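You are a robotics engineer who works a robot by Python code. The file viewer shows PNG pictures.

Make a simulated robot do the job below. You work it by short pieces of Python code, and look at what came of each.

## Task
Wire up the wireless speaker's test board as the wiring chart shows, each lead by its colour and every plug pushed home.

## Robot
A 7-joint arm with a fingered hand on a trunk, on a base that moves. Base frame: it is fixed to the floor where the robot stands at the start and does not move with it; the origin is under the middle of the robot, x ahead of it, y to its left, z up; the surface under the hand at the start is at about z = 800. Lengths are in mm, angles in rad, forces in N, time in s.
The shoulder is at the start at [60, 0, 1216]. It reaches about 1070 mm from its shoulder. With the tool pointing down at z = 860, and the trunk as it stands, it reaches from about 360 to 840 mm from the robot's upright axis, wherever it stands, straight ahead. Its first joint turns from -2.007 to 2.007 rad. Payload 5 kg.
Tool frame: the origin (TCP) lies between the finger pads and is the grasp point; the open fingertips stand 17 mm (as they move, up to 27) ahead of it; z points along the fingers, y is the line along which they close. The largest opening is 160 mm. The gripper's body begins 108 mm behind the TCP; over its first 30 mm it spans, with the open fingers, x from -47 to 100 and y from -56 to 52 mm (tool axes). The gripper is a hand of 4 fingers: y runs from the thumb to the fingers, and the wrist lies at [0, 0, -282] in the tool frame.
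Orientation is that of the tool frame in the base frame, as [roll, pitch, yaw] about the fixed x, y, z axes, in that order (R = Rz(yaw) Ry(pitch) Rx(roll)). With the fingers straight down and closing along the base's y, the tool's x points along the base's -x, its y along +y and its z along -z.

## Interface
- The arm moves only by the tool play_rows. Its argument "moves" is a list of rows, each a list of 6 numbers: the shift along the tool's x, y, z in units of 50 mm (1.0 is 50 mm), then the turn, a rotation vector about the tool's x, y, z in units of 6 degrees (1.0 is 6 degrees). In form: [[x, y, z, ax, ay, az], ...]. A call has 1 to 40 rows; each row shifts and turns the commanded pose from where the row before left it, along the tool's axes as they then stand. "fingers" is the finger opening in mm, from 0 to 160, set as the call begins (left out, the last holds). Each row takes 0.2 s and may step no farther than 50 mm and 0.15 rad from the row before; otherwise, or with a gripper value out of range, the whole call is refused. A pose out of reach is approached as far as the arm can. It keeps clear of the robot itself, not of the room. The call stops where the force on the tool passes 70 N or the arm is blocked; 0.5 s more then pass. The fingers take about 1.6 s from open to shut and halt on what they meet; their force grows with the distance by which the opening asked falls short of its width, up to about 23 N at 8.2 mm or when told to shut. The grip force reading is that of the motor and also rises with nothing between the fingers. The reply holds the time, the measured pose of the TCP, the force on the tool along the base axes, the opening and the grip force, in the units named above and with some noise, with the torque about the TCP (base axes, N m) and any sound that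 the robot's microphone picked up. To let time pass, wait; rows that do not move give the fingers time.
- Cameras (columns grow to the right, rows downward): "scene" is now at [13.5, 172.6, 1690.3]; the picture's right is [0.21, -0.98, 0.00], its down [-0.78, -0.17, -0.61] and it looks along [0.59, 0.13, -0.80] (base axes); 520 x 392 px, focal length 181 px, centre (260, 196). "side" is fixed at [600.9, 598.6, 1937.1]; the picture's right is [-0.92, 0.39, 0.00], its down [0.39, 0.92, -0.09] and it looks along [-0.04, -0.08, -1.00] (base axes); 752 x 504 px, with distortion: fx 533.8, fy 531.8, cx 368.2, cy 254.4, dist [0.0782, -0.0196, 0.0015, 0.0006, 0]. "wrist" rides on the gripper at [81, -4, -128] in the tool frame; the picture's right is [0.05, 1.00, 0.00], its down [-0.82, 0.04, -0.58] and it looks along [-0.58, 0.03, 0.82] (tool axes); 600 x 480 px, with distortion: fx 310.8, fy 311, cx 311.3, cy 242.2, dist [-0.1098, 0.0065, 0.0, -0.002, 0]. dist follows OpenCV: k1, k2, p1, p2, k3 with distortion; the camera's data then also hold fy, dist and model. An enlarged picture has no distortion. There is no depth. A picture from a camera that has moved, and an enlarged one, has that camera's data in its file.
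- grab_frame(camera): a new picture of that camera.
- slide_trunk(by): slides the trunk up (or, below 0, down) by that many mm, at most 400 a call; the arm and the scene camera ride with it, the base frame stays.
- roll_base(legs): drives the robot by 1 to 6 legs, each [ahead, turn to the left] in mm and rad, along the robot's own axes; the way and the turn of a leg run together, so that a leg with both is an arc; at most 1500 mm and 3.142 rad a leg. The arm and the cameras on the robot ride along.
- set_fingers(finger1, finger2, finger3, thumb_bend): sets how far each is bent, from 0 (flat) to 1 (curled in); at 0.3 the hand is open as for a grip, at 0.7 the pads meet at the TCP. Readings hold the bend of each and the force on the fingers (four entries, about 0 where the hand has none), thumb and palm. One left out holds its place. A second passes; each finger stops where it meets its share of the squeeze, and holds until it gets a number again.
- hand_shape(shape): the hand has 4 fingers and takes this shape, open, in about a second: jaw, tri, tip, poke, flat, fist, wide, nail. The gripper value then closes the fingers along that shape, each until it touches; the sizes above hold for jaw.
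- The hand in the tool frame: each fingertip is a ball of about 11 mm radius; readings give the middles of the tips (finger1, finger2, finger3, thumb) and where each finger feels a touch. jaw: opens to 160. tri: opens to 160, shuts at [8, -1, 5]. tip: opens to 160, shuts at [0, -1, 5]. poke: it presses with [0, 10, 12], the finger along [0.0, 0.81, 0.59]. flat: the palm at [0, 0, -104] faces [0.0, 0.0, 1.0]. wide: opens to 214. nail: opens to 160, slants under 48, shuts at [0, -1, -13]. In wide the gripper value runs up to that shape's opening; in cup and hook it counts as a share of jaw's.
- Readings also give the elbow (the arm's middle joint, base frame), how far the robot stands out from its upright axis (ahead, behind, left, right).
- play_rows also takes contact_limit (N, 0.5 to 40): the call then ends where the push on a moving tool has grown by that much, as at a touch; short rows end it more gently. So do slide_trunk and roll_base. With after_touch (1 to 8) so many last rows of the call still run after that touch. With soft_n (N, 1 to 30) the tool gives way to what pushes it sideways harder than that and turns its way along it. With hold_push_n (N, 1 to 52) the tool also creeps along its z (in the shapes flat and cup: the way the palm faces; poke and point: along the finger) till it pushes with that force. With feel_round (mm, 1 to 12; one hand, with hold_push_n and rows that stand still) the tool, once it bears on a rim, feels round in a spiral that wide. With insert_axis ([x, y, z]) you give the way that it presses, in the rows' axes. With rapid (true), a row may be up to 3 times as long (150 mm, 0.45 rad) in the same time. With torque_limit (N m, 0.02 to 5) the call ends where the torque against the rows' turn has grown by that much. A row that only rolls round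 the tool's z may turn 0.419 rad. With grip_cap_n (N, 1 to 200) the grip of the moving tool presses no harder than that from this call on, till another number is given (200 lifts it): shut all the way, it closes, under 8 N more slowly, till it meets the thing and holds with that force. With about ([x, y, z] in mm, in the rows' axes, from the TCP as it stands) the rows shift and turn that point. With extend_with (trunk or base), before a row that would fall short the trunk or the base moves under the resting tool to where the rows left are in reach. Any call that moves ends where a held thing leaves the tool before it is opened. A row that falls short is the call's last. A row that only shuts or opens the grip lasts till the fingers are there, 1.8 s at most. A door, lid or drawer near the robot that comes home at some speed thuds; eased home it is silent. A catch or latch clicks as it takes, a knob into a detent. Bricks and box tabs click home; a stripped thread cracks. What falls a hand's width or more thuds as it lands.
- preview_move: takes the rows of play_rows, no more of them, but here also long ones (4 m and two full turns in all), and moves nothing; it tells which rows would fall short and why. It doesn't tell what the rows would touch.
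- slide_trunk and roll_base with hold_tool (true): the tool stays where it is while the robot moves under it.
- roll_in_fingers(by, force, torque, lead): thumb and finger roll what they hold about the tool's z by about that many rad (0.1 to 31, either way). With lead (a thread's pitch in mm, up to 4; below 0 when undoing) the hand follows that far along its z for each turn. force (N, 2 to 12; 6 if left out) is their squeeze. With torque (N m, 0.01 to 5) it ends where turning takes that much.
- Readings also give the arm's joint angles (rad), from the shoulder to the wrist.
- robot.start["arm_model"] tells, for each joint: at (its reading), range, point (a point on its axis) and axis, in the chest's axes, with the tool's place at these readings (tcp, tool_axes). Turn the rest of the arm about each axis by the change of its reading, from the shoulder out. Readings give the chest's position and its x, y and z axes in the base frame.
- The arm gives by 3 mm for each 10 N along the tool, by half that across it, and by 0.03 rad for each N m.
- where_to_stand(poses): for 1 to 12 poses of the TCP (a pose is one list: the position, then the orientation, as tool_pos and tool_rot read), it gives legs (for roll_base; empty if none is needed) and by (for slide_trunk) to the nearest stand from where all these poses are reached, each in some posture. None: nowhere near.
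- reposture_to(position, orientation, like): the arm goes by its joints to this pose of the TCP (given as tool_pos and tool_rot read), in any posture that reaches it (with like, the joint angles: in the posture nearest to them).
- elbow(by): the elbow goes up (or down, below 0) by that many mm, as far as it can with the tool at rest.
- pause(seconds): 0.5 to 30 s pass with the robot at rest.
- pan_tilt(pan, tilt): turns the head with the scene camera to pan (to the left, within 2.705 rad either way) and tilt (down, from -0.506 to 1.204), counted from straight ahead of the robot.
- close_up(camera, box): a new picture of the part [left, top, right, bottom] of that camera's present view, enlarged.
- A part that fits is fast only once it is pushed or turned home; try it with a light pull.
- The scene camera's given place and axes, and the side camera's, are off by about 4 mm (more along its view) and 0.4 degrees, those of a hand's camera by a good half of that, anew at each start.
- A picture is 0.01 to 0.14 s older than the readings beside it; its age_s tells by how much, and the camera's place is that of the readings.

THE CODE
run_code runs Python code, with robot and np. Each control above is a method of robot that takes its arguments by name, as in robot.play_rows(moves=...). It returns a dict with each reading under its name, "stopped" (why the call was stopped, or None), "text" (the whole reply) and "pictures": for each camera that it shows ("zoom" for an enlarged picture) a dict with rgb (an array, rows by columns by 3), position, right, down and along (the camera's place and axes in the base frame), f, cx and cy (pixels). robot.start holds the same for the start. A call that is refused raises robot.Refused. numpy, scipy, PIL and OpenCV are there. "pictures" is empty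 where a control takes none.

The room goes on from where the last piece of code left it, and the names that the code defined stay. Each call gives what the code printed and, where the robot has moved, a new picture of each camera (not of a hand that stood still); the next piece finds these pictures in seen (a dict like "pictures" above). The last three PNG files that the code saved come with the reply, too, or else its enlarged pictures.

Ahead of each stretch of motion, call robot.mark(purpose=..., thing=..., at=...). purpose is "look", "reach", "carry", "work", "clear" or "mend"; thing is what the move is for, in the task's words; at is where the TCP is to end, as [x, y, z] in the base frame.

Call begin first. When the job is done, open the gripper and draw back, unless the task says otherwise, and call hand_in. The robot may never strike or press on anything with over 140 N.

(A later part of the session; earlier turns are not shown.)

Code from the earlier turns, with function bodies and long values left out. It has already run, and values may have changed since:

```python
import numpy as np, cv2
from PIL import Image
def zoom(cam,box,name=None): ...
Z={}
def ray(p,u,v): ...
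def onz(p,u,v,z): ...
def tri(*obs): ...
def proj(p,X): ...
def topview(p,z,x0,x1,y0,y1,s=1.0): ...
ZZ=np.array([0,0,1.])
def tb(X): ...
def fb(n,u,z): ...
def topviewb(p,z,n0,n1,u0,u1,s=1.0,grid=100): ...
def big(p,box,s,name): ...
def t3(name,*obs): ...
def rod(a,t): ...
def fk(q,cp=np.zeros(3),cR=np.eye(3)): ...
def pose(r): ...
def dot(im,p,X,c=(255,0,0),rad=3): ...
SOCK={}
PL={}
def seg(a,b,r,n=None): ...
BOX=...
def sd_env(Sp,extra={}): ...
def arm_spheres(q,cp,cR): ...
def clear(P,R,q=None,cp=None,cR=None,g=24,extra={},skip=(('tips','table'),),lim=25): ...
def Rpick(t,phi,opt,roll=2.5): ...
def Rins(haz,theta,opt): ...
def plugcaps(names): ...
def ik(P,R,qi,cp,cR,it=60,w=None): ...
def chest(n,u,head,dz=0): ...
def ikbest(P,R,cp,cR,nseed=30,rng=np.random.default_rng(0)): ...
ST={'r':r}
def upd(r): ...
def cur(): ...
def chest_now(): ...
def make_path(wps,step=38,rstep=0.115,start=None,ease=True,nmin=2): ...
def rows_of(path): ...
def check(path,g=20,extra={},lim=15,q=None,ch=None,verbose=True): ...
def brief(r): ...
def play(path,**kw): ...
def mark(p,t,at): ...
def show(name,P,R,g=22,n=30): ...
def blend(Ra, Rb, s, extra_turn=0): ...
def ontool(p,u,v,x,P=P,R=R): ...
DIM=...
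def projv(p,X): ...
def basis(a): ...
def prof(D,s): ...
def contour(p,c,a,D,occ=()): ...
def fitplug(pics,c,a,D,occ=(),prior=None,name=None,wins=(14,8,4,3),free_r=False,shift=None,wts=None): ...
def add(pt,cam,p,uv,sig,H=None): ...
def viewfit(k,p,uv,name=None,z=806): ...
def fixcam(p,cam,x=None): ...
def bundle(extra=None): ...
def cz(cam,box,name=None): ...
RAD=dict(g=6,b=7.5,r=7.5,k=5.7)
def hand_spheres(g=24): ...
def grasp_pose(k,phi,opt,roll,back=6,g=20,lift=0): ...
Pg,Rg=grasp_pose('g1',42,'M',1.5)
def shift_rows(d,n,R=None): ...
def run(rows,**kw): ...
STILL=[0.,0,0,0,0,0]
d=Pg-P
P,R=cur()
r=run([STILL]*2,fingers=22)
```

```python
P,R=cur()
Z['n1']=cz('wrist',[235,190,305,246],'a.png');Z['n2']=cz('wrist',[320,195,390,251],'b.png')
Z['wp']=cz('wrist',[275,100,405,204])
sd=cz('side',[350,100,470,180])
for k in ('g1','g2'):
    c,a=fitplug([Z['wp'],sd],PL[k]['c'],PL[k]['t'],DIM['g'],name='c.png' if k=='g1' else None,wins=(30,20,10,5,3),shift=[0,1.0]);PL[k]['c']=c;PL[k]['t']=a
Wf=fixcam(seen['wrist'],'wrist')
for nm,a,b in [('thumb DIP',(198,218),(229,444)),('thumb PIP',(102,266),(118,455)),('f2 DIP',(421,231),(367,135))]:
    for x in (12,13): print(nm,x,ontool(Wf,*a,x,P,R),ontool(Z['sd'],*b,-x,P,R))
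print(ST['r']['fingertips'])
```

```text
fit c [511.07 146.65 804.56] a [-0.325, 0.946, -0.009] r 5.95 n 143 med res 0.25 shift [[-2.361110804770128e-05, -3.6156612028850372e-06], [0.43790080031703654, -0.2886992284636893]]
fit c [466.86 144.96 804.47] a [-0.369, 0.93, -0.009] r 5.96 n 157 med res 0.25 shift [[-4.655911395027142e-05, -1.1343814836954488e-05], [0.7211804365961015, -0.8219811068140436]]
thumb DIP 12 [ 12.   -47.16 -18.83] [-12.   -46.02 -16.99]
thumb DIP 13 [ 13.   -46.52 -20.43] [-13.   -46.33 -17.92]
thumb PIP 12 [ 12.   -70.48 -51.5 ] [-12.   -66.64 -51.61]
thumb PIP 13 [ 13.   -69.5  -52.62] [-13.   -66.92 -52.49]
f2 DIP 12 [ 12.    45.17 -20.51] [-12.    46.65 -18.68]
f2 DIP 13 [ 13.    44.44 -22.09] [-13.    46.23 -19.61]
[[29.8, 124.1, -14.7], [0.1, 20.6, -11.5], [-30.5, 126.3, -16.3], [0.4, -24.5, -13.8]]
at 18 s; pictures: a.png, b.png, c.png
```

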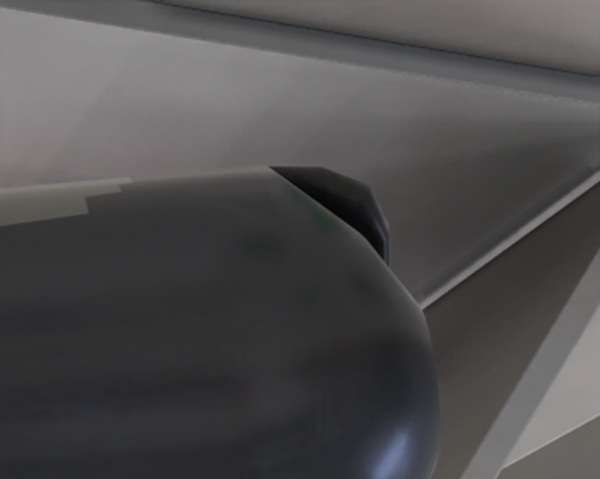

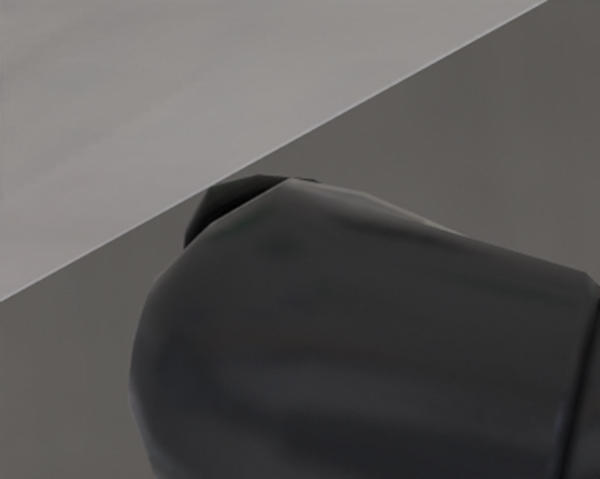

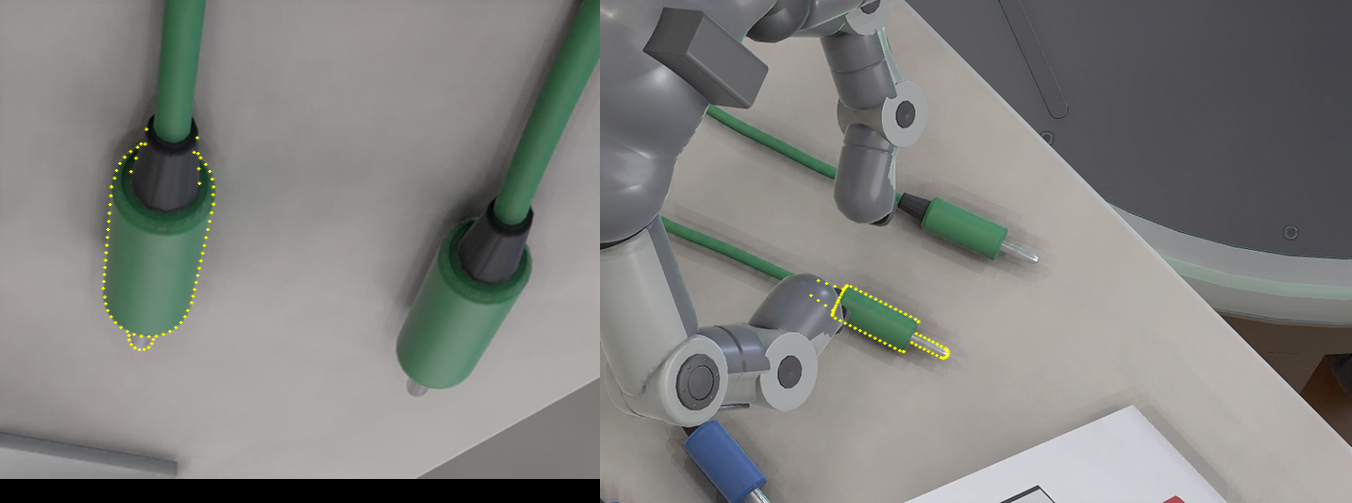

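```python
ZT=798.6;BOX['table'][1][2]=ZT
def hand_spheres(g=24):
    H={};y=g/2+9.5
    H['tips']=[np.r_[0,y,-11.5,11],np.r_[0,-y-4,-13.8,12]]+[np.r_[x,y-7.4,0.3,0.5] for x in(-8,8)]+[np.r_[x,-y-4+9.6,-2.0,0.5] for x in(-8,8)]
    def knuckle(c,r): return [np.r_[c[0]+x,c[1]+(r-4)*np.cos(t),c[2]+(r-4)*np.sin(t),4] for x in(-8.5,0,8.5) for t in np.arange(8)*np.pi/4]
    H['dist']=seg([0,y+7,-14],[0,y+25,-20],11)+seg([0,-y-10,-15],[0,-y-26,-18.5],12)
    H['knuck']=knuckle([0,y+25,-20],11)+knuckle([0,-y-26,-18.5],12)
    H['pinch']=seg([0,y+25,-20],[0,y+44,-55],11)+seg([0,y+44,-55],[0,36,-104],13)+seg([0,-y-26,-18.5],[0,-y-47,-52],12)+seg([0,-y-47,-52],[0,-40,-104],15)
    H['f1']=[np.r_[30,124.2,-15,11]]+seg([30,112,-29],[30,36,-104],13)
    H['f3']=[np.r_[-30,124.2,-15,11]]+seg([-30,112,-29],[-30,36,-104],13)
    H['palm']=[np.r_[x,yy,z,20] for x in (-30,0,30) for yy in (-37,-12,12,37) for z in (-124,-147)]
    H['wedge']=[np.r_[-55,0,-125,15]]
    H['cam']=[np.r_[84,yy,-124,17] for yy in (-14,6)]+seg([80,-4,-135],[45,-4,-165],12)
    H['flange']=seg([0,0,-170],[0,0,-215],42)
    return H
GP=np.array([0,-1.7,-12.6])
def grasp_pose(k,phi,opt,roll,back=6,g=20,lift=0,side=0):
    R=Rpick(PL[k]['t'],phi,opt,roll);t=PL[k]['t']*[1,1,0];c=PL[k]['c']-back*t+side*R[:,1]*[1,1,0];P=c-R@GP
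    low=min((P+R@s[:3])[2]-s[3] for s in hand_spheres(g)['tips']);P[2]+=ZT-low+lift
    return P,R
def plugcaps(names):
    o={}
    for k in names:
        c,t,rr=PL[k]['c'],PL[k]['t'],RAD[k[0]]
        o[k]=(tb(c-(14-rr*0.55)*t),tb(c+(14-rr*0.55)*t),rr);o[k+'r']=(tb(c-14*t),tb(c-22*t),3.3)
    return o
Pg,Rg=grasp_pose('g1',42,'M',3)
print(tb(Pg),tb(Pg+Rg@GP),clear(Pg,Rg,g=22,extra=plugcaps(['g2','b1','b2'])))
mark('reach','green lead, first plug',Pg)
r=play(make_path([(Pg+ZZ*18,Rg),(Pg+ZZ*5,Rg)],step=15))
P,R=cur();d=Pg-P;d[2]-=3.0
r=run(shift_rows(d,8),contact_limit=3.0)
print(tb(cur()[0]-Pg))
Z['w']=cz('wrist',[230,160,400,296],'a.png')
```

```text
[508.21 148.24 804.04] [513.01 140.98 813.3 ] [(0.2, 'dist', 'g2r'), (1.0, 'dist', 'g2'), (1.1, 'knuck', 'table'), (1.2, 'knuck', 'g2r'), (3.0, 'dist', 'table'), (3.2, 'f1', 'table'), (3.3, 'pinch', 'g2r'), (4.7, 'pinch', 'table'), (4.8, 'pinch', 'g2'), (5.0, 'pinch', 'b2'), (5.2, 'knuck', 'g2'), (5.8, 'tips', 'g2'), (7.0, 'tips', 'g2r'), (7.7, 'knuck', 'b2'), (10.3, 'dist', 'b2'), (11.3, 'pinch', 'b2r'), (15.0, 'knuck', 'b2r'), (18.4, 'dist', 'b2r'), (23.6, 'cam', 'table')]
t 19.3 stop None | pos [508.66 150.61 811.  ] F [0.  0.  0.7] M [-0.02, 0.02, 0.03] gap 22.0 gf 0.1 [0.1, 0.1, 0.1, 0.0, 0.1, 0.0]
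  tips [[29.7, 124.2, -13.1], [0.1, 20.6, -11.5], [-29.7, 124.7, -14.2], [0.4, -24.5, -13.8]] q [-0.431, 1.045, -0.096, 1.756, 0.672, 1.134, 1.691] chest z 1215.9
   ["joints allow a turn about the tool's z of: [2.269, -5.934]"]
  err [0.45 2.37 1.96] [-0.01 -0.13  0.31]
t 21.2 stop stopped in row 7: the force on the tool changed by as much as was asked; the commanded pose now lies on the row's line, as far along as the tool got | pos [506.35 148.16 803.9 ] F [-0.4  -0.49  0.5 ] M [-0.03, -0.02, 0.02] gap 22.0 gf 0.0 [0.0, 0.5, 0.0, 0.0, 0.5, 0.0]
  tips [[29.7, 124.2, -13.1], [0.1, 20.6, -11.5], [-29.7, 124.7, -14.2], [0.4, -24.5, -13.8]] q [-0.429, 1.059, -0.094, 1.749, 0.675, 1.129, 1.686] chest z 1215.9
   ['touch: [-, [6.7, 37.6, -8.5], -, [7.7, -24.9, -2.4]]', "joints allow a turn about the tool's z of: [2.269, -5.934]", "stopped in row 7: the force on the tool changed by as much as was asked; the commanded pose now lies on the row's line, as far along as the tool got"]
[-1.86 -0.08 -0.14]
at 21 s; pictures: scene, wrist, side, a.png
```

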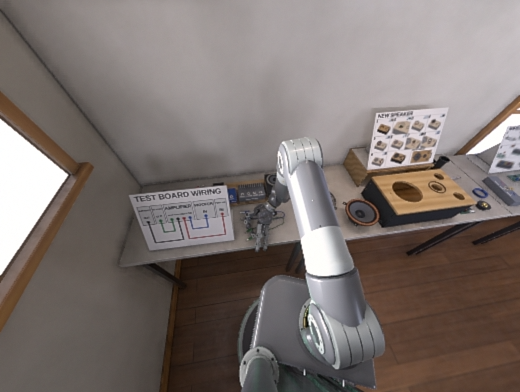

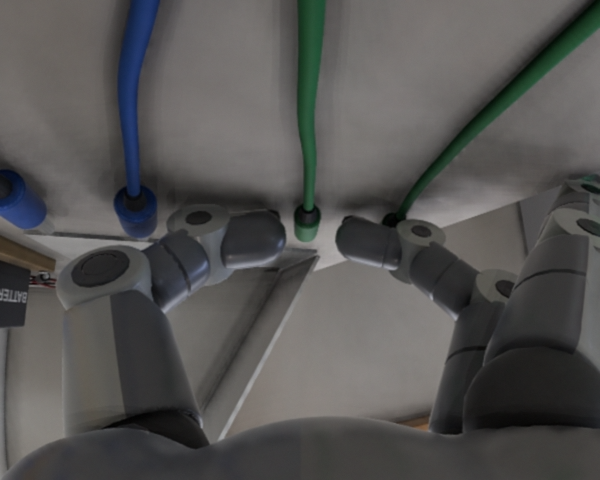

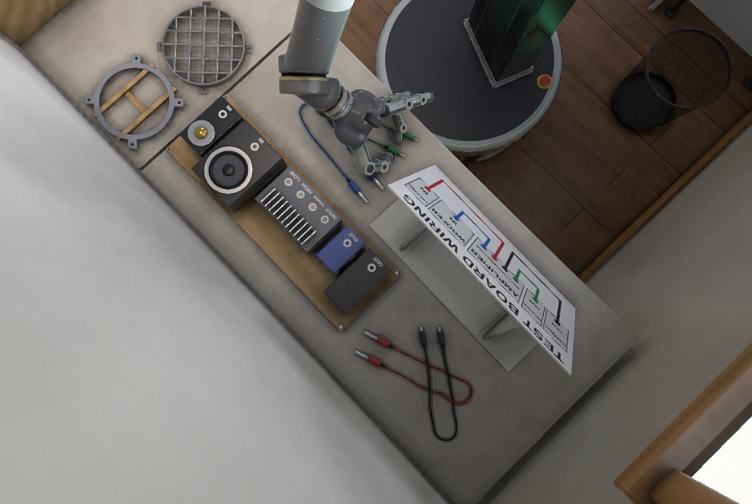

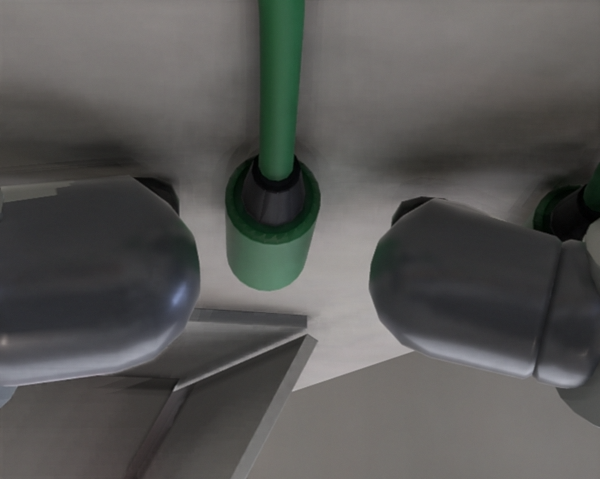

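```python
r=run(shift_rows([0,0,-0.6],1)+[STILL]*3,fingers=0,grip_cap_n=5)
Z['w']=cz('wrist',[250,170,375,270],'a.png');Z['sd']=cz('side',[350,110,450,177],'b.png')
```

```text
t 23.1 stop None | pos [505.35 147.79 805.1 ] F [-0.56 -0.64  2.6 ] M [-0.12, 0.07, -0.14] gap 3.8 gf 4.7 [2.3, 4.6, 0.0, 0.0, 4.3, 0.0]
  tips [[30.3, 117.4, -7.3], [1.3, 11.2, -12.4], [-29.4, 113.2, -4.1], [0.2, -17.6, -13.8]] q [-0.429, 1.058, -0.096, 1.754, 0.675, 1.129, 1.689] chest z 1215.9
   ['mean force: [-1.08, -1.42, 1.95]', 'touch: [[35.7, 101.4, -18.5], [2.5, 3.5, -3.9], -, [0.5, -6.7, -5.4]]', "joints allow a turn about the tool's z of: [2.269, -5.934]"]
at 23 s; pictures: scene, wrist, side, a.png, b.png
```

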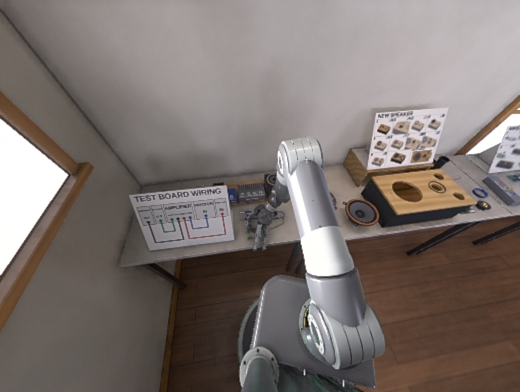

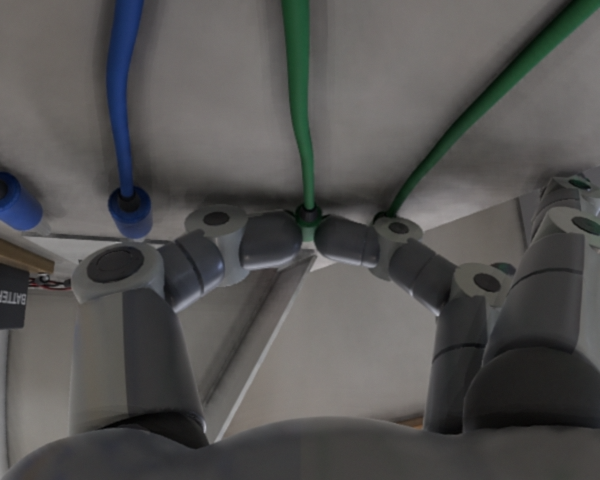

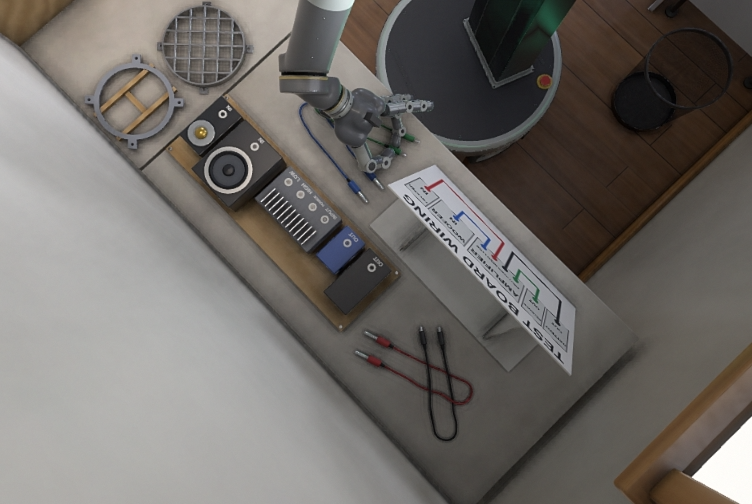

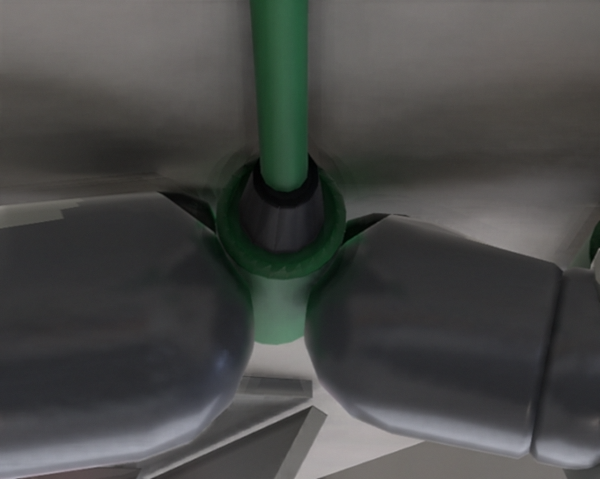

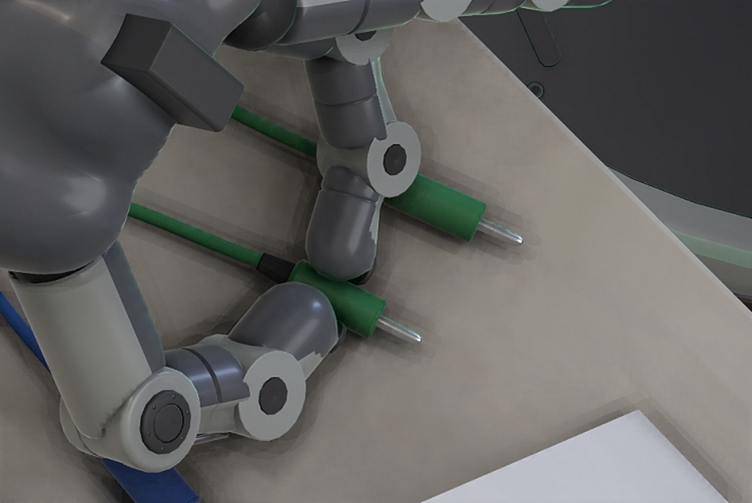

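```python
P,R=cur()
mark('carry','green lead, first plug to RECEIVER OUT',SOCK['REC']+ZZ*20)
r=run(shift_rows([0,0,16],3)+shift_rows([0,0,30],3))
def occ_now(r=None):
    r=r or ST['r'];P,R=pose(r);t=np.array(r['fingertips']);o=[]
    for s in np.linspace(0,1,6):
        o.append((P+R@(t[1]+s*np.array([0,25,-8.5])),11.3));o.append((P+R@(t[3]+s*np.array([0,-22,-4.7])),12.6))
    o.append((P+R@(t[1]+[0,-4,9]),5));o.append((P+R@(t[3]+[0,6,9]),5))
    return o
def box_around(cam,X,w):
    p=fixcam(seen_cam(cam),cam);uv=proj(p,X);H,Wd=p['rgb'].shape[:2];h=w*H/Wd
    l=np.clip(uv[0]-w/2,0,Wd-w);t=np.clip(uv[1]-h/2,0,H-h);return [l,t,l+w,t+h]
def seen_cam(cam): return robot.grab_frame(camera=cam)['pictures'][cam]
def inhand(col,ct,at,cams=('wrist','side'),name='a.png',wins=(24,14,8,4,3),wb=130):
    P,R=cur();c=P+R@ct;a=R@at;pics=[]
    for cam in cams: pics.append(cz(cam,box_around(cam,c+a*4,{'wrist':wb,'side':120,'scene':85}[cam])))
    c0=c.copy()
    c,a=fitplug(pics,c,a,DIM[col],occ=occ_now(),name=name,wins=wins,shift=[0 if k=='wrist' else 2.5 for k in cams],prior=lambda c,a:(c-c0)*0.05)
    ct,at=R.T@(c-P),R.T@a;print('in hand c',ct,'a',np.round(at,3).tolist(),'theta %.1f'%np.degrees(np.arctan2(abs(at[0]),at[2])))
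    ST['pics']=pics
    return ct,at
ct=R.T@(PL['g1']['c']-P);ct[1]=-2.5;at=R.T@PL['g1']['t'];print(ct,at)
ct,at=inhand('g',ct,at)
```

```text
t 25.0 stop None | pos [506.5 148.  853. ] F [-0.27 -0.43  0.2 ] M [-0.01, -0.02, -0.05] gap 3.6 gf 3.2 [0.0, 2.6, 0.1, 0.0, 2.5, 0.0]
  tips [[30.2, 111.6, -3.5], [1.3, 11.2, -12.4], [-29.4, 113.2, -4.1], [0.2, -17.6, -13.8]] q [-0.442, 0.951, -0.11, 1.81, 0.637, 1.171, 1.716] chest z 1215.9
   ['touch: [-, [2.4, 3.9, -2.4], -, [2.5, -8.3, -1.8]]', "joints allow a turn about the tool's z of: [2.269, -6.109]"]
[ 2.37 -2.5  -1.77] [-0.74 -0.    0.67]
fit c [509.09 146.96 850.05] a [-0.356, 0.91, 0.212] r 5.95 n 106 med res 0.27 shift [[3.5373218730492343e-06, -3.5286549529960987e-07], [0.7683890752001162, 0.7317994682958795]]
in hand c [ 3.27 -2.24  0.89] a [-0.868, 0.045, 0.495] theta 60.3
at 25 s; pictures: scene, wrist, side, a.png
```

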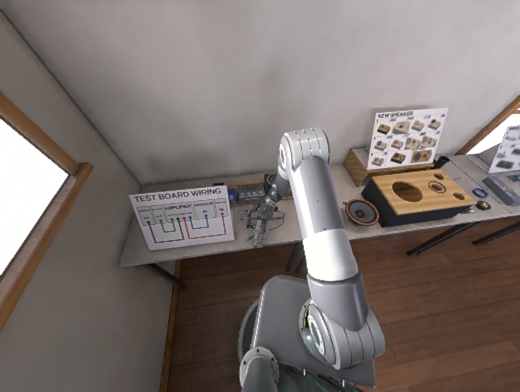

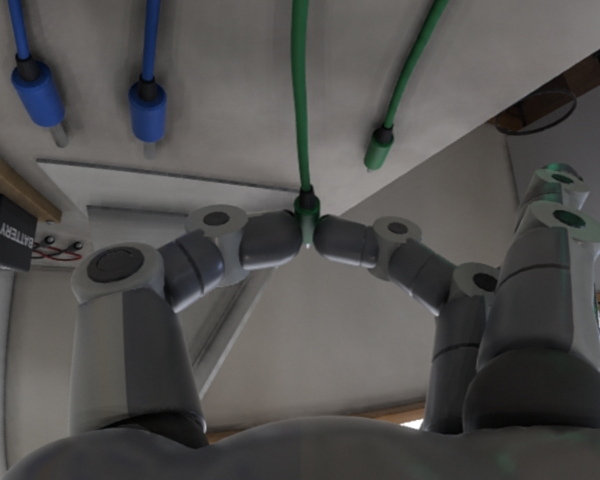

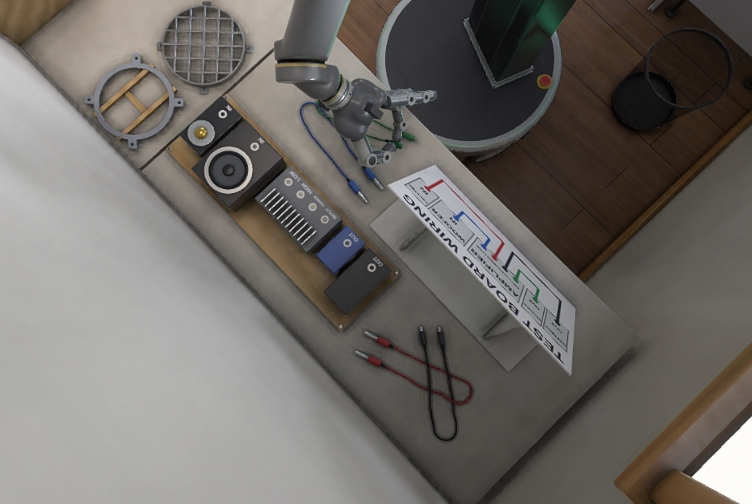

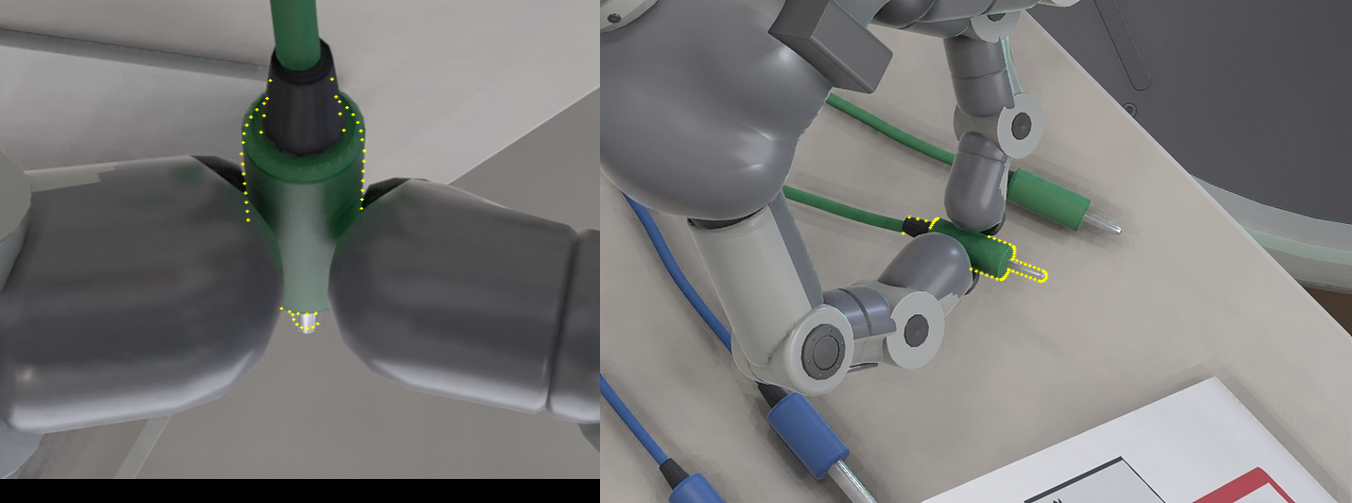

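```python
P0,R0=cur()
Ri=Rins(285,50,'M')
def tw(Ra,Rb):
    ax=np.cross(Ra[:,2],Rb[:,2]);an=np.arctan2(np.linalg.norm(ax),Ra[:,2]@Rb[:,2]);ax/=np.linalg.norm(ax);D=(rod(ax,an)@Ra).T@Rb;return np.degrees(np.arctan2(D[1,0],D[0,0]))
print(tw(R0,Ri))
et=-1 if tw(R0,Ri)>0 else 0
wps=[(fb(515,135,882),blend(R0,Ri,0.2,et)),(fb(525,128,900),blend(R0,Ri,0.45,et)),(fb(545,138,908),blend(R0,Ri,0.75,et)),(fb(575,155,912),Ri)]
path=make_path(wps,rstep=0.14)
check(path,g=6,lim=30,extra=plugcaps(['g2','b1','b2']))
r=play(path)
Z['w']=cz('wrist',[220,140,400,284],'a.png');Z['sd']=cz('side',[290,110,440,210],'b.png');Z['sc']=cz('scene',[215,170,300,234],'c.png')
```

```text
-179.06568469671254
rows 25 q end [ 0.2   1.12  0.7   1.64 -0.03  1.02 -0.82] 
 near: [(8.8, 10, ('f1', 'table')), (12.1, 14, ('f3', 'table')), (13.2, 22, ('f3', 'amp')), (24.4, 19, ('f1', 'amp'))]
t 30.4 stop None | pos [574.53 154.47 910.  ] F [-0.92  0.67 -0.1 ] M [-0.04, 0.02, -0.01] gap 2.4 gf 2.7 [0.0, 3.9, 0.0, 0.1, 3.8, 0.0]
  tips [[29.9, 108.8, -2.1], [-0.6, 11.2, -11.1], [-30.8, 108.8, -0.6], [0.0, -16.0, -14.1]] q [0.206, 1.119, 0.698, 1.646, -0.024, 1.016, -0.82] chest z 1215.9
   ['touch: [-, [4.2, 4.7, -0.4], -, [3.1, -7.7, -2.9]]', "joints allow a turn about the tool's z of: [5.411, -2.793]"]
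  err [-0.47 -0.53 -2.  ] [ 0.18  0.07 -0.22]
at 30 s; pictures: scene, wrist, side, a.png, b.png, c.png
```

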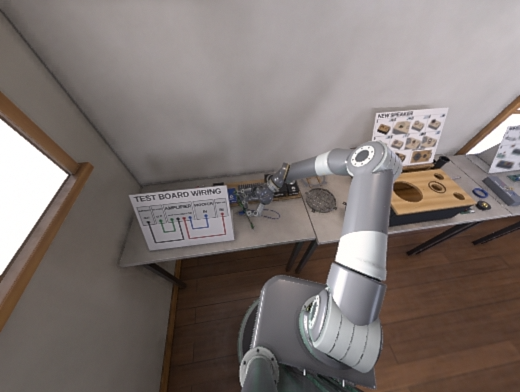

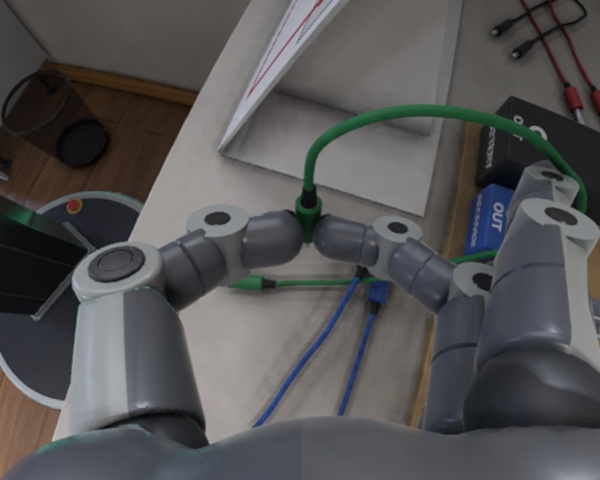

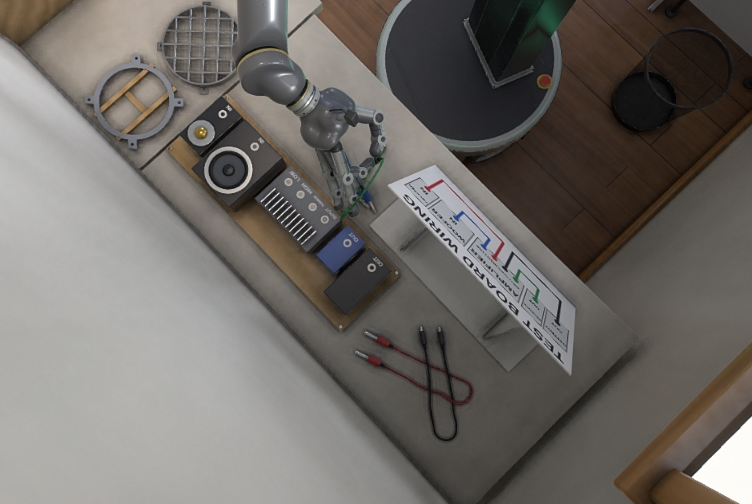

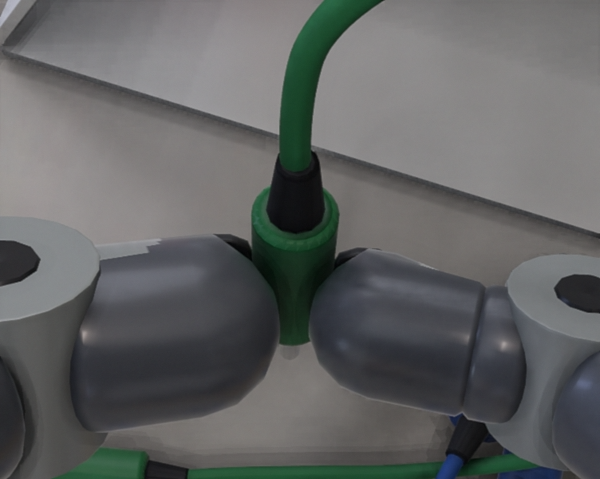

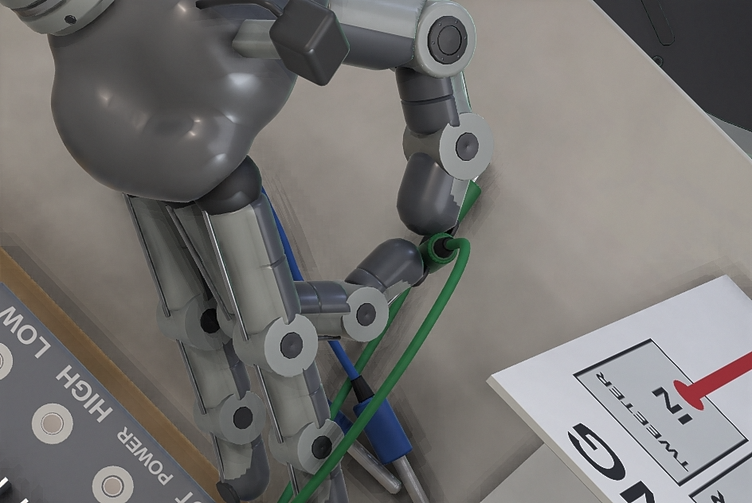

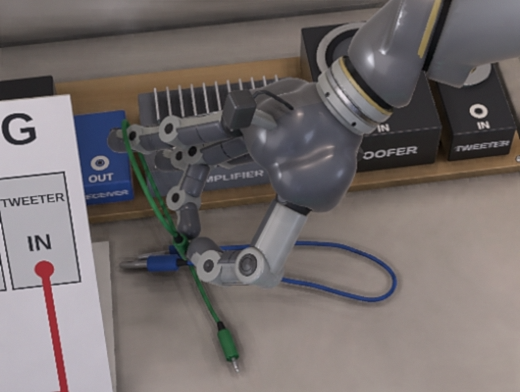

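```python
ct,at=inhand('g',ct,at,cams=('wrist','side','scene'))
cz('side',[300,130,420,240],'b.png');cz('wrist',[420,80,600,300],'c.png');
```

```text
fit c [572.97 156.24 912.66] a [0.061, -0.222, -0.973] r 5.96 n 157 med res 0.25 shift [[-1.4858328926709641e-06, 4.794928313094378e-06], [0.5537511710044755, 0.5011044064004182], [-0.5505437880054435, 0.5508691327375637]]
in hand c [ 3.4  -1.06 -0.09] a [-0.895, 0.003, 0.446] theta 63.5
at 30 s; pictures: a.png, b.png, c.png
```

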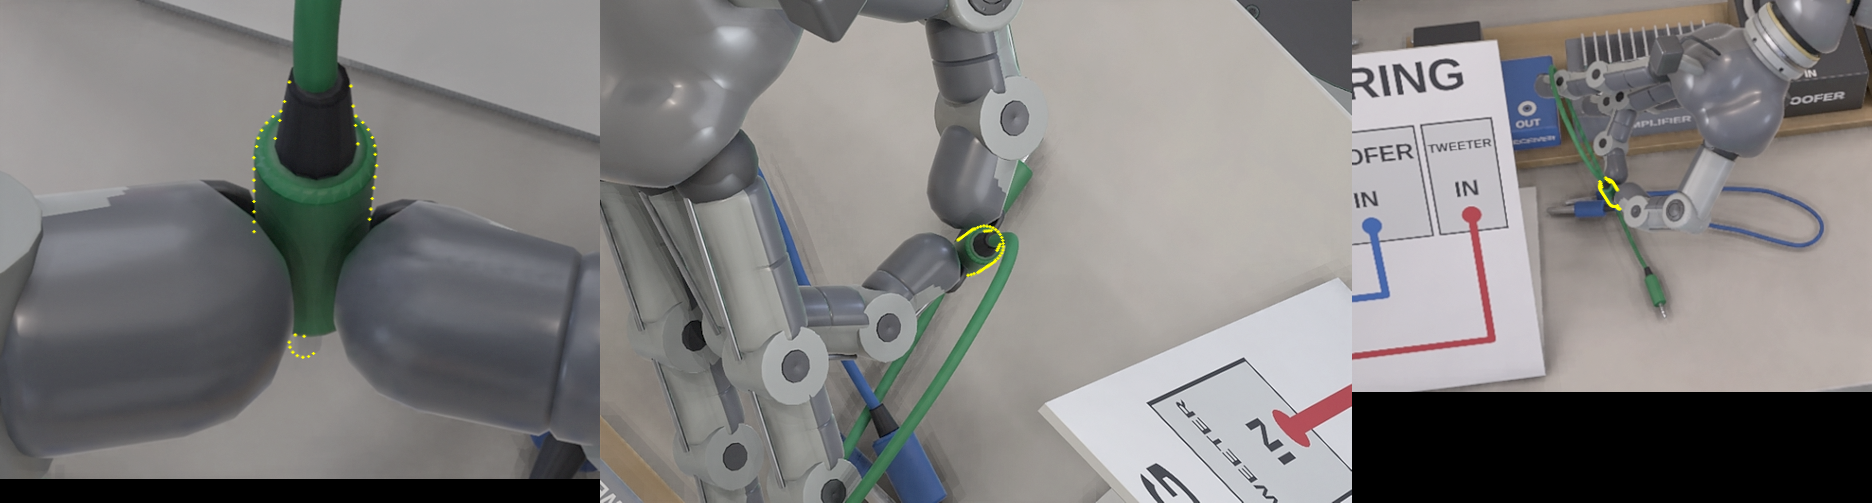

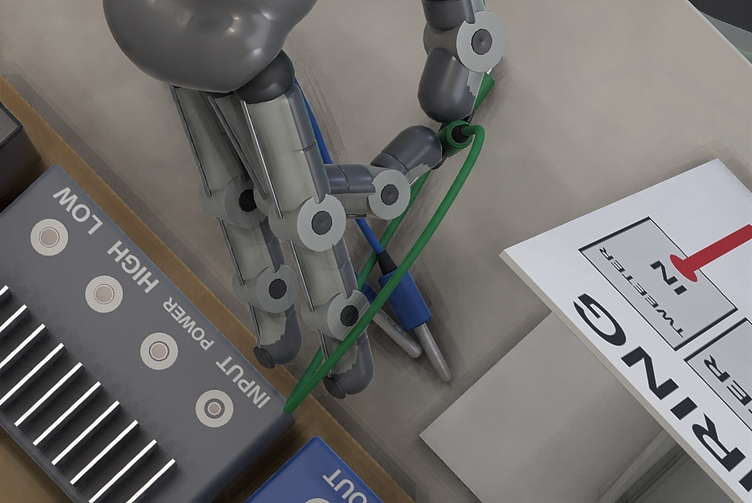

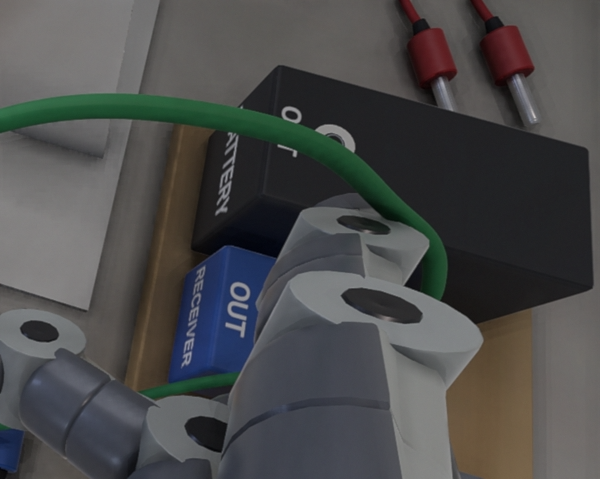

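```python
P,R=cur()
sdz=cz('side',[300,130,420,240]);wz=cz('wrist',[420,80,600,300]);scz=cz('scene',[215,170,300,234])
def curve_tri(pa,ptsa,pb,polyb):
    polyb=np.array(polyb,float);s=np.r_[0,np.cumsum(np.linalg.norm(np.diff(polyb,axis=0),axis=1))];ss=np.linspace(0,s[-1],150)
    B=np.stack([np.interp(ss,s,polyb[:,0]),np.interp(ss,s,polyb[:,1])],1);out=[]
    for a in ptsa:
        best=min((tri((pa,*a),(pb,*b)) for b in B),key=lambda t:t[1][0]);out.append(best)
    return out
for X,e in curve_tri(wz,[(100,104),(220,118),(320,152),(385,205),(425,245),(435,285)],sdz,[(478,135),(465,175),(430,230),(380,298),(345,345),(310,385),(288,408)]):
    print(R.T@(X-P),tb(X),e)
print(ST['r']['fingertips'],ST['r']['bend'])
```

```text
[ 61.42  35.54 -22.65] [603.33 184.74 971.67] [0.06, 0.06]
[ 60.44  56.59 -22.95] [623.9  189.28 971.1 ] [0.07, 0.07]
[ 55.48  77.63 -21.74] [644.81 192.48 966.51] [0.03, 0.03]
[ 45.19  98.88 -17.39] [666.18 194.76 955.81] [0.08, 0.08]
[ 36.19 115.09 -14.37] [682.73 195.56 946.96] [0.09, 0.09]
[ 24.79 128.3   -9.93] [696.49 195.18 935.35] [0.1, 0.1]
[[29.9, 108.8, -2.1], [-0.6, 11.2, -11.1], [-30.8, 108.8, -0.6], [0.0, -16.0, -14.1]] [0.14, 0.74, 0.15, 0.59]
at 30 s; pictures: 082_zoom.png, 083_zoom.png, 084_zoom.png
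```

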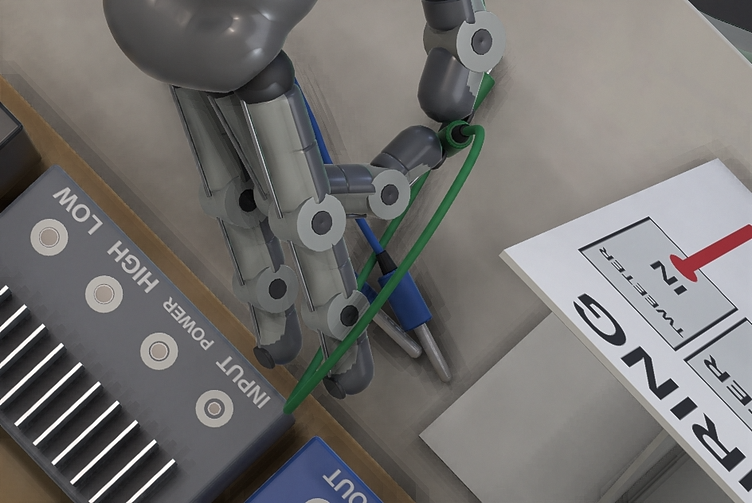

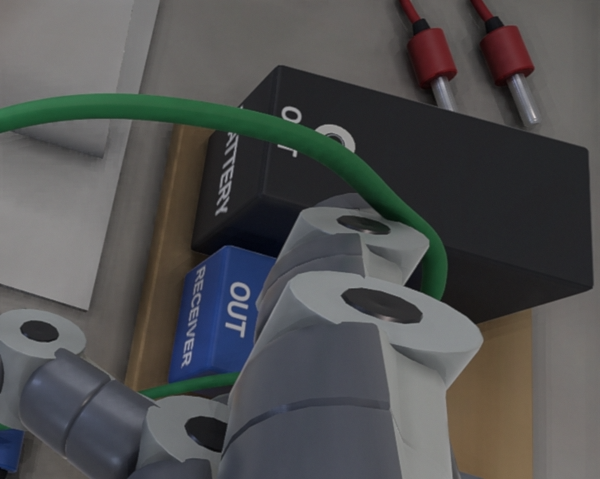

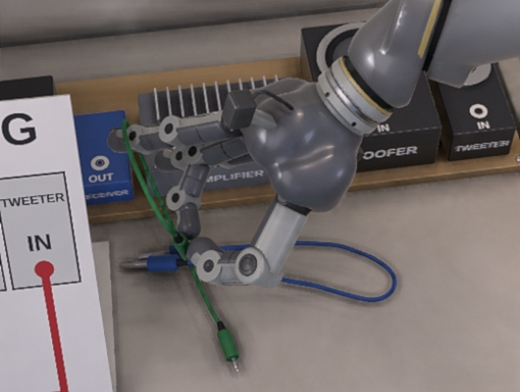

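```python
mark('mend','green lead, cord off the finger',cur()[0])
r=upd(robot.set_fingers(finger1=0.5,finger3=0.0));brief(r);print(r['bend'])
ct,at=inhand('g',ct,at,cams=('wrist','side','scene'))
cz('side',[290,120,440,240],'b.png');Image.fromarray(seen_cam('wrist')['rgb']).save('c.png')
```

```text
t 31.4 stop None | pos [574.38 154.63 910.1 ] F [ 0.09 -0.04  0.3 ] M [0.04, 0.03, -0.03] gap 110.5 gf 3.6 [0.1, 3.2, 0.0, 0.0, 3.2, 0.0]
  tips [[29.7, 104.8, 1.3], [-0.6, 11.2, -11.1], [-29.3, 110.0, -2.8], [0.0, -16.0, -14.1]] q [0.206, 1.119, 0.698, 1.646, -0.023, 1.016, -0.819] chest z 1215.9
   ['mean force: [0.02, -0.06, -0.22]', 'touch: [-, [4.7, 3.6, -1.6], -, [3.5, -7.3, -1.6]]']
[0.18, 0.74, 0.13, 0.59]
fit c [572.93 156.25 912.56] a [0.054, -0.224, -0.973] r 5.97 n 153 med res 0.25 shift [[-2.9254880795076707e-06, 4.4231945709306654e-06], [0.9761604152669775, 1.0040486393627281], [-0.17665860690494242, 0.09591306482642359]]
in hand c [ 3.13 -0.99 -0.08] a [-0.895, -0.004, 0.445] theta 63.6
at 31 s; pictures: scene, wrist, side, a.png, b.png, c.png
```

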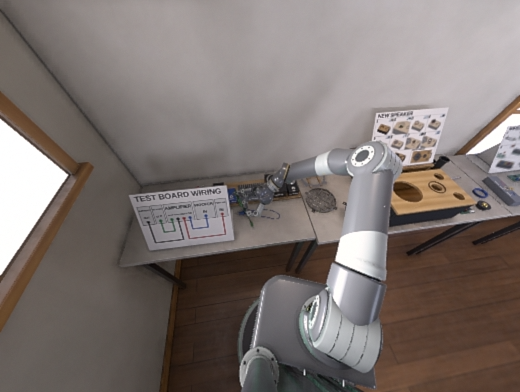

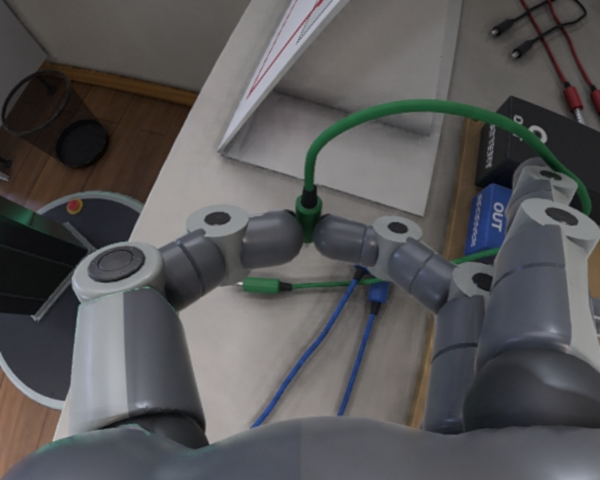

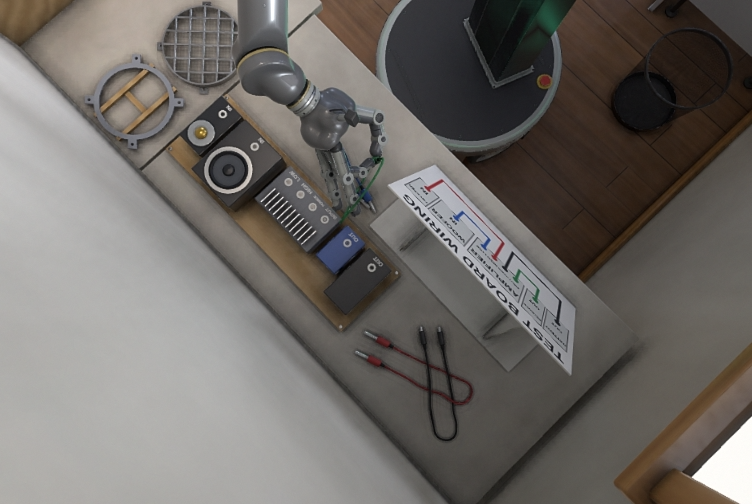

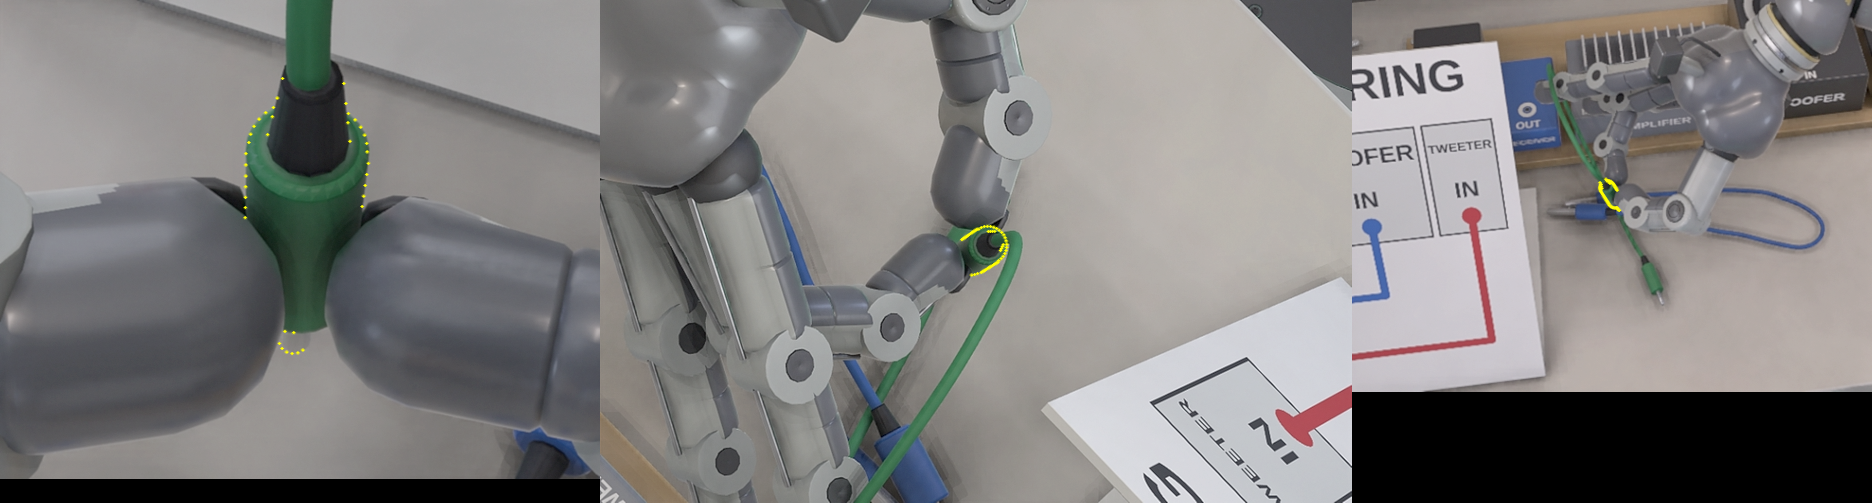

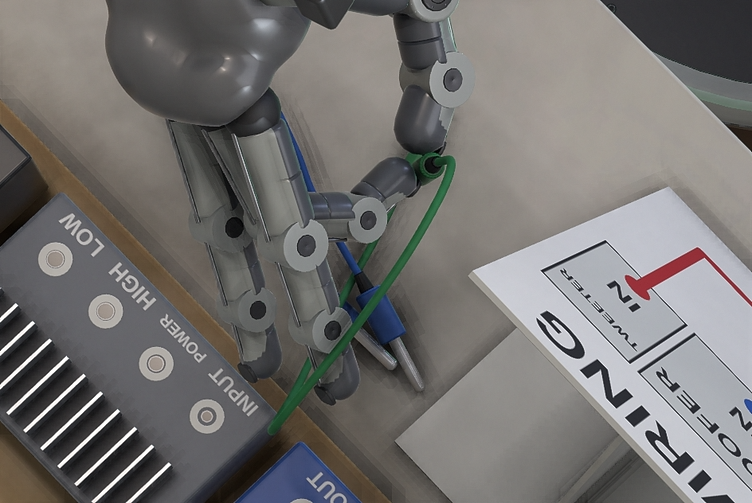

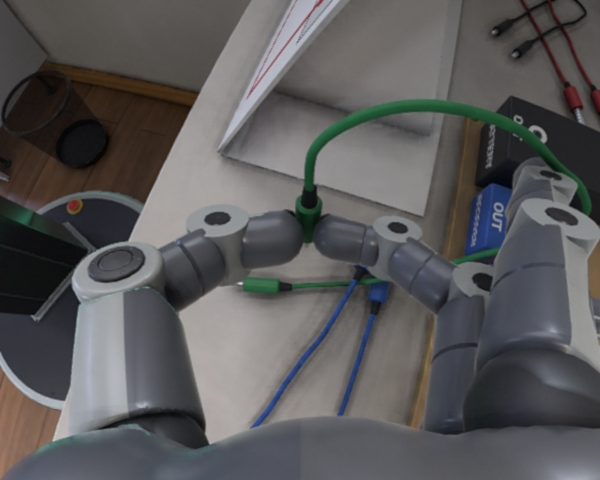

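```python
r=upd(robot.pause(seconds=1.5));brief(r);print(r['bend']);print(r['text'])
```

```text
t 32.9 stop None | pos [574.38 154.63 910.1 ] F [ 0.4  -0.36  0.4 ] M [-0.03, 0.03, 0.0] gap 110.0 gf 3.3 [0.1, 3.3, 0.0, 0.1, 3.3, 0.0]
  tips [[29.8, 104.0, 1.3], [-0.6, 11.2, -11.1], [-29.3, 110.0, -2.8], [0.0, -16.0, -14.1]] q [0.206, 1.119, 0.698, 1.646, -0.023, 1.016, -0.819] chest z 1215.9
   ['mean force: [-0.14, 0.25, -0.38]', 'touch: [-, [5.3, 3.3, -1.1], -, [2.5, -7.9, -1.6]]']
[0.18, 0.74, 0.13, 0.59]
time: 32.9
tool_pos: [483.2, 346.9, 910.1]
tool_rot: [-3.139, -0.877, 2.185]
wrist_force: [0.5, -0.2, 0.4]
mean force: [-0.14, 0.25, -0.38]
moment: [-0.03, 0.03, 0.0]
finger_gap: 110.0
gripper_force: 3.3
shape: fingers
bend: [0.18, 0.74, 0.13, 0.59]
finger forces: [0.1, 3.3, 0.0, 0.1, 3.3, 0.0]
fingertips: [[29.8, 104.0, 1.3], [-0.6, 11.2, -11.1], [-29.3, 110.0, -2.8], [0.0, -16.0, -14.1]]
touch: [-, [5.3, 3.3, -1.1], -, [2.5, -7.9, -1.6]]
joint angles: [0.206, 1.119, 0.698, 1.646, -0.023, 1.016, -0.819]
elbow: [417.9, -48.5, 1357.6]
trunk travel left (down, up): [-825.0, 165.0]
robot x, y, heading: [1.1, 2.2, 0.002]
stands out: [672.0, 302.0, 440.0, 345.0]
chest position: [-0.6, -0.8, 1215.9]
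chest axes: [[1.0, 0.0, -0.0001], [0.0, 1.0, -0.0001], [0.0001, 0.0001, 1.0]]
head pan, tilt: [0.209, 0.92]
at 33 s; pictures: scene, wrist, side
```

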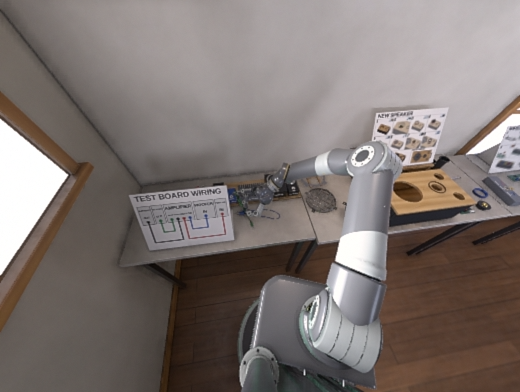

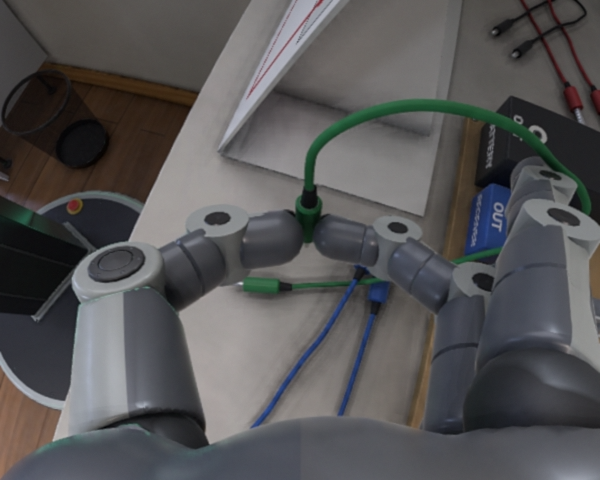

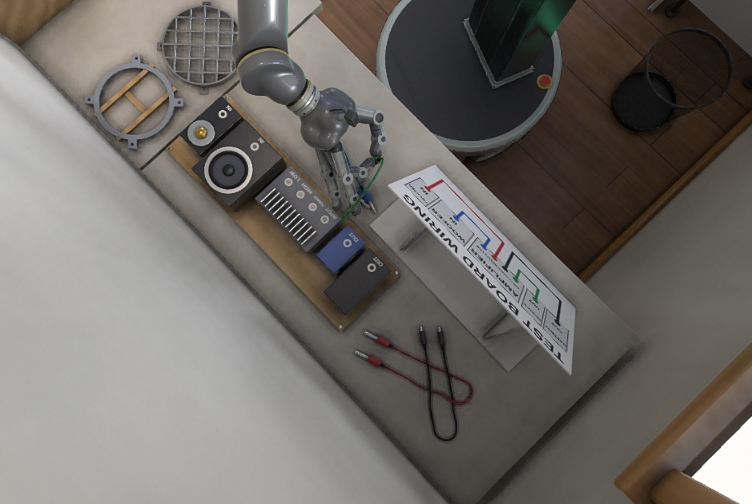

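```python
r=upd(robot.set_fingers(finger1=0.6));brief(r);print(r['bend'])
cz('side',[290,120,440,240],'b.png');
```

```text
t 34.0 stop None | pos [574.47 154.6  910.1 ] F [ 0.44  0.05 -0.3 ] M [0.01, -0.04, 0.01] gap 103.5 gf 3.3 [0.1, 3.3, 0.1, 0.0, 3.3, 0.0]
  tips [[30.1, 97.1, 4.5], [-0.6, 11.2, -11.1], [-29.3, 110.0, -2.8], [0.0, -16.0, -14.1]] q [0.206, 1.119, 0.698, 1.646, -0.023, 1.016, -0.819] chest z 1215.9
   ['mean force: [0.11, -0.02, -0.37]', 'touch: [-, [4.8, 4.9, -1.6], -, [3.2, -7.6, -2.6]]']
[0.25, 0.74, 0.13, 0.59]
at 34 s; pictures: scene, wrist, side, b.png
```

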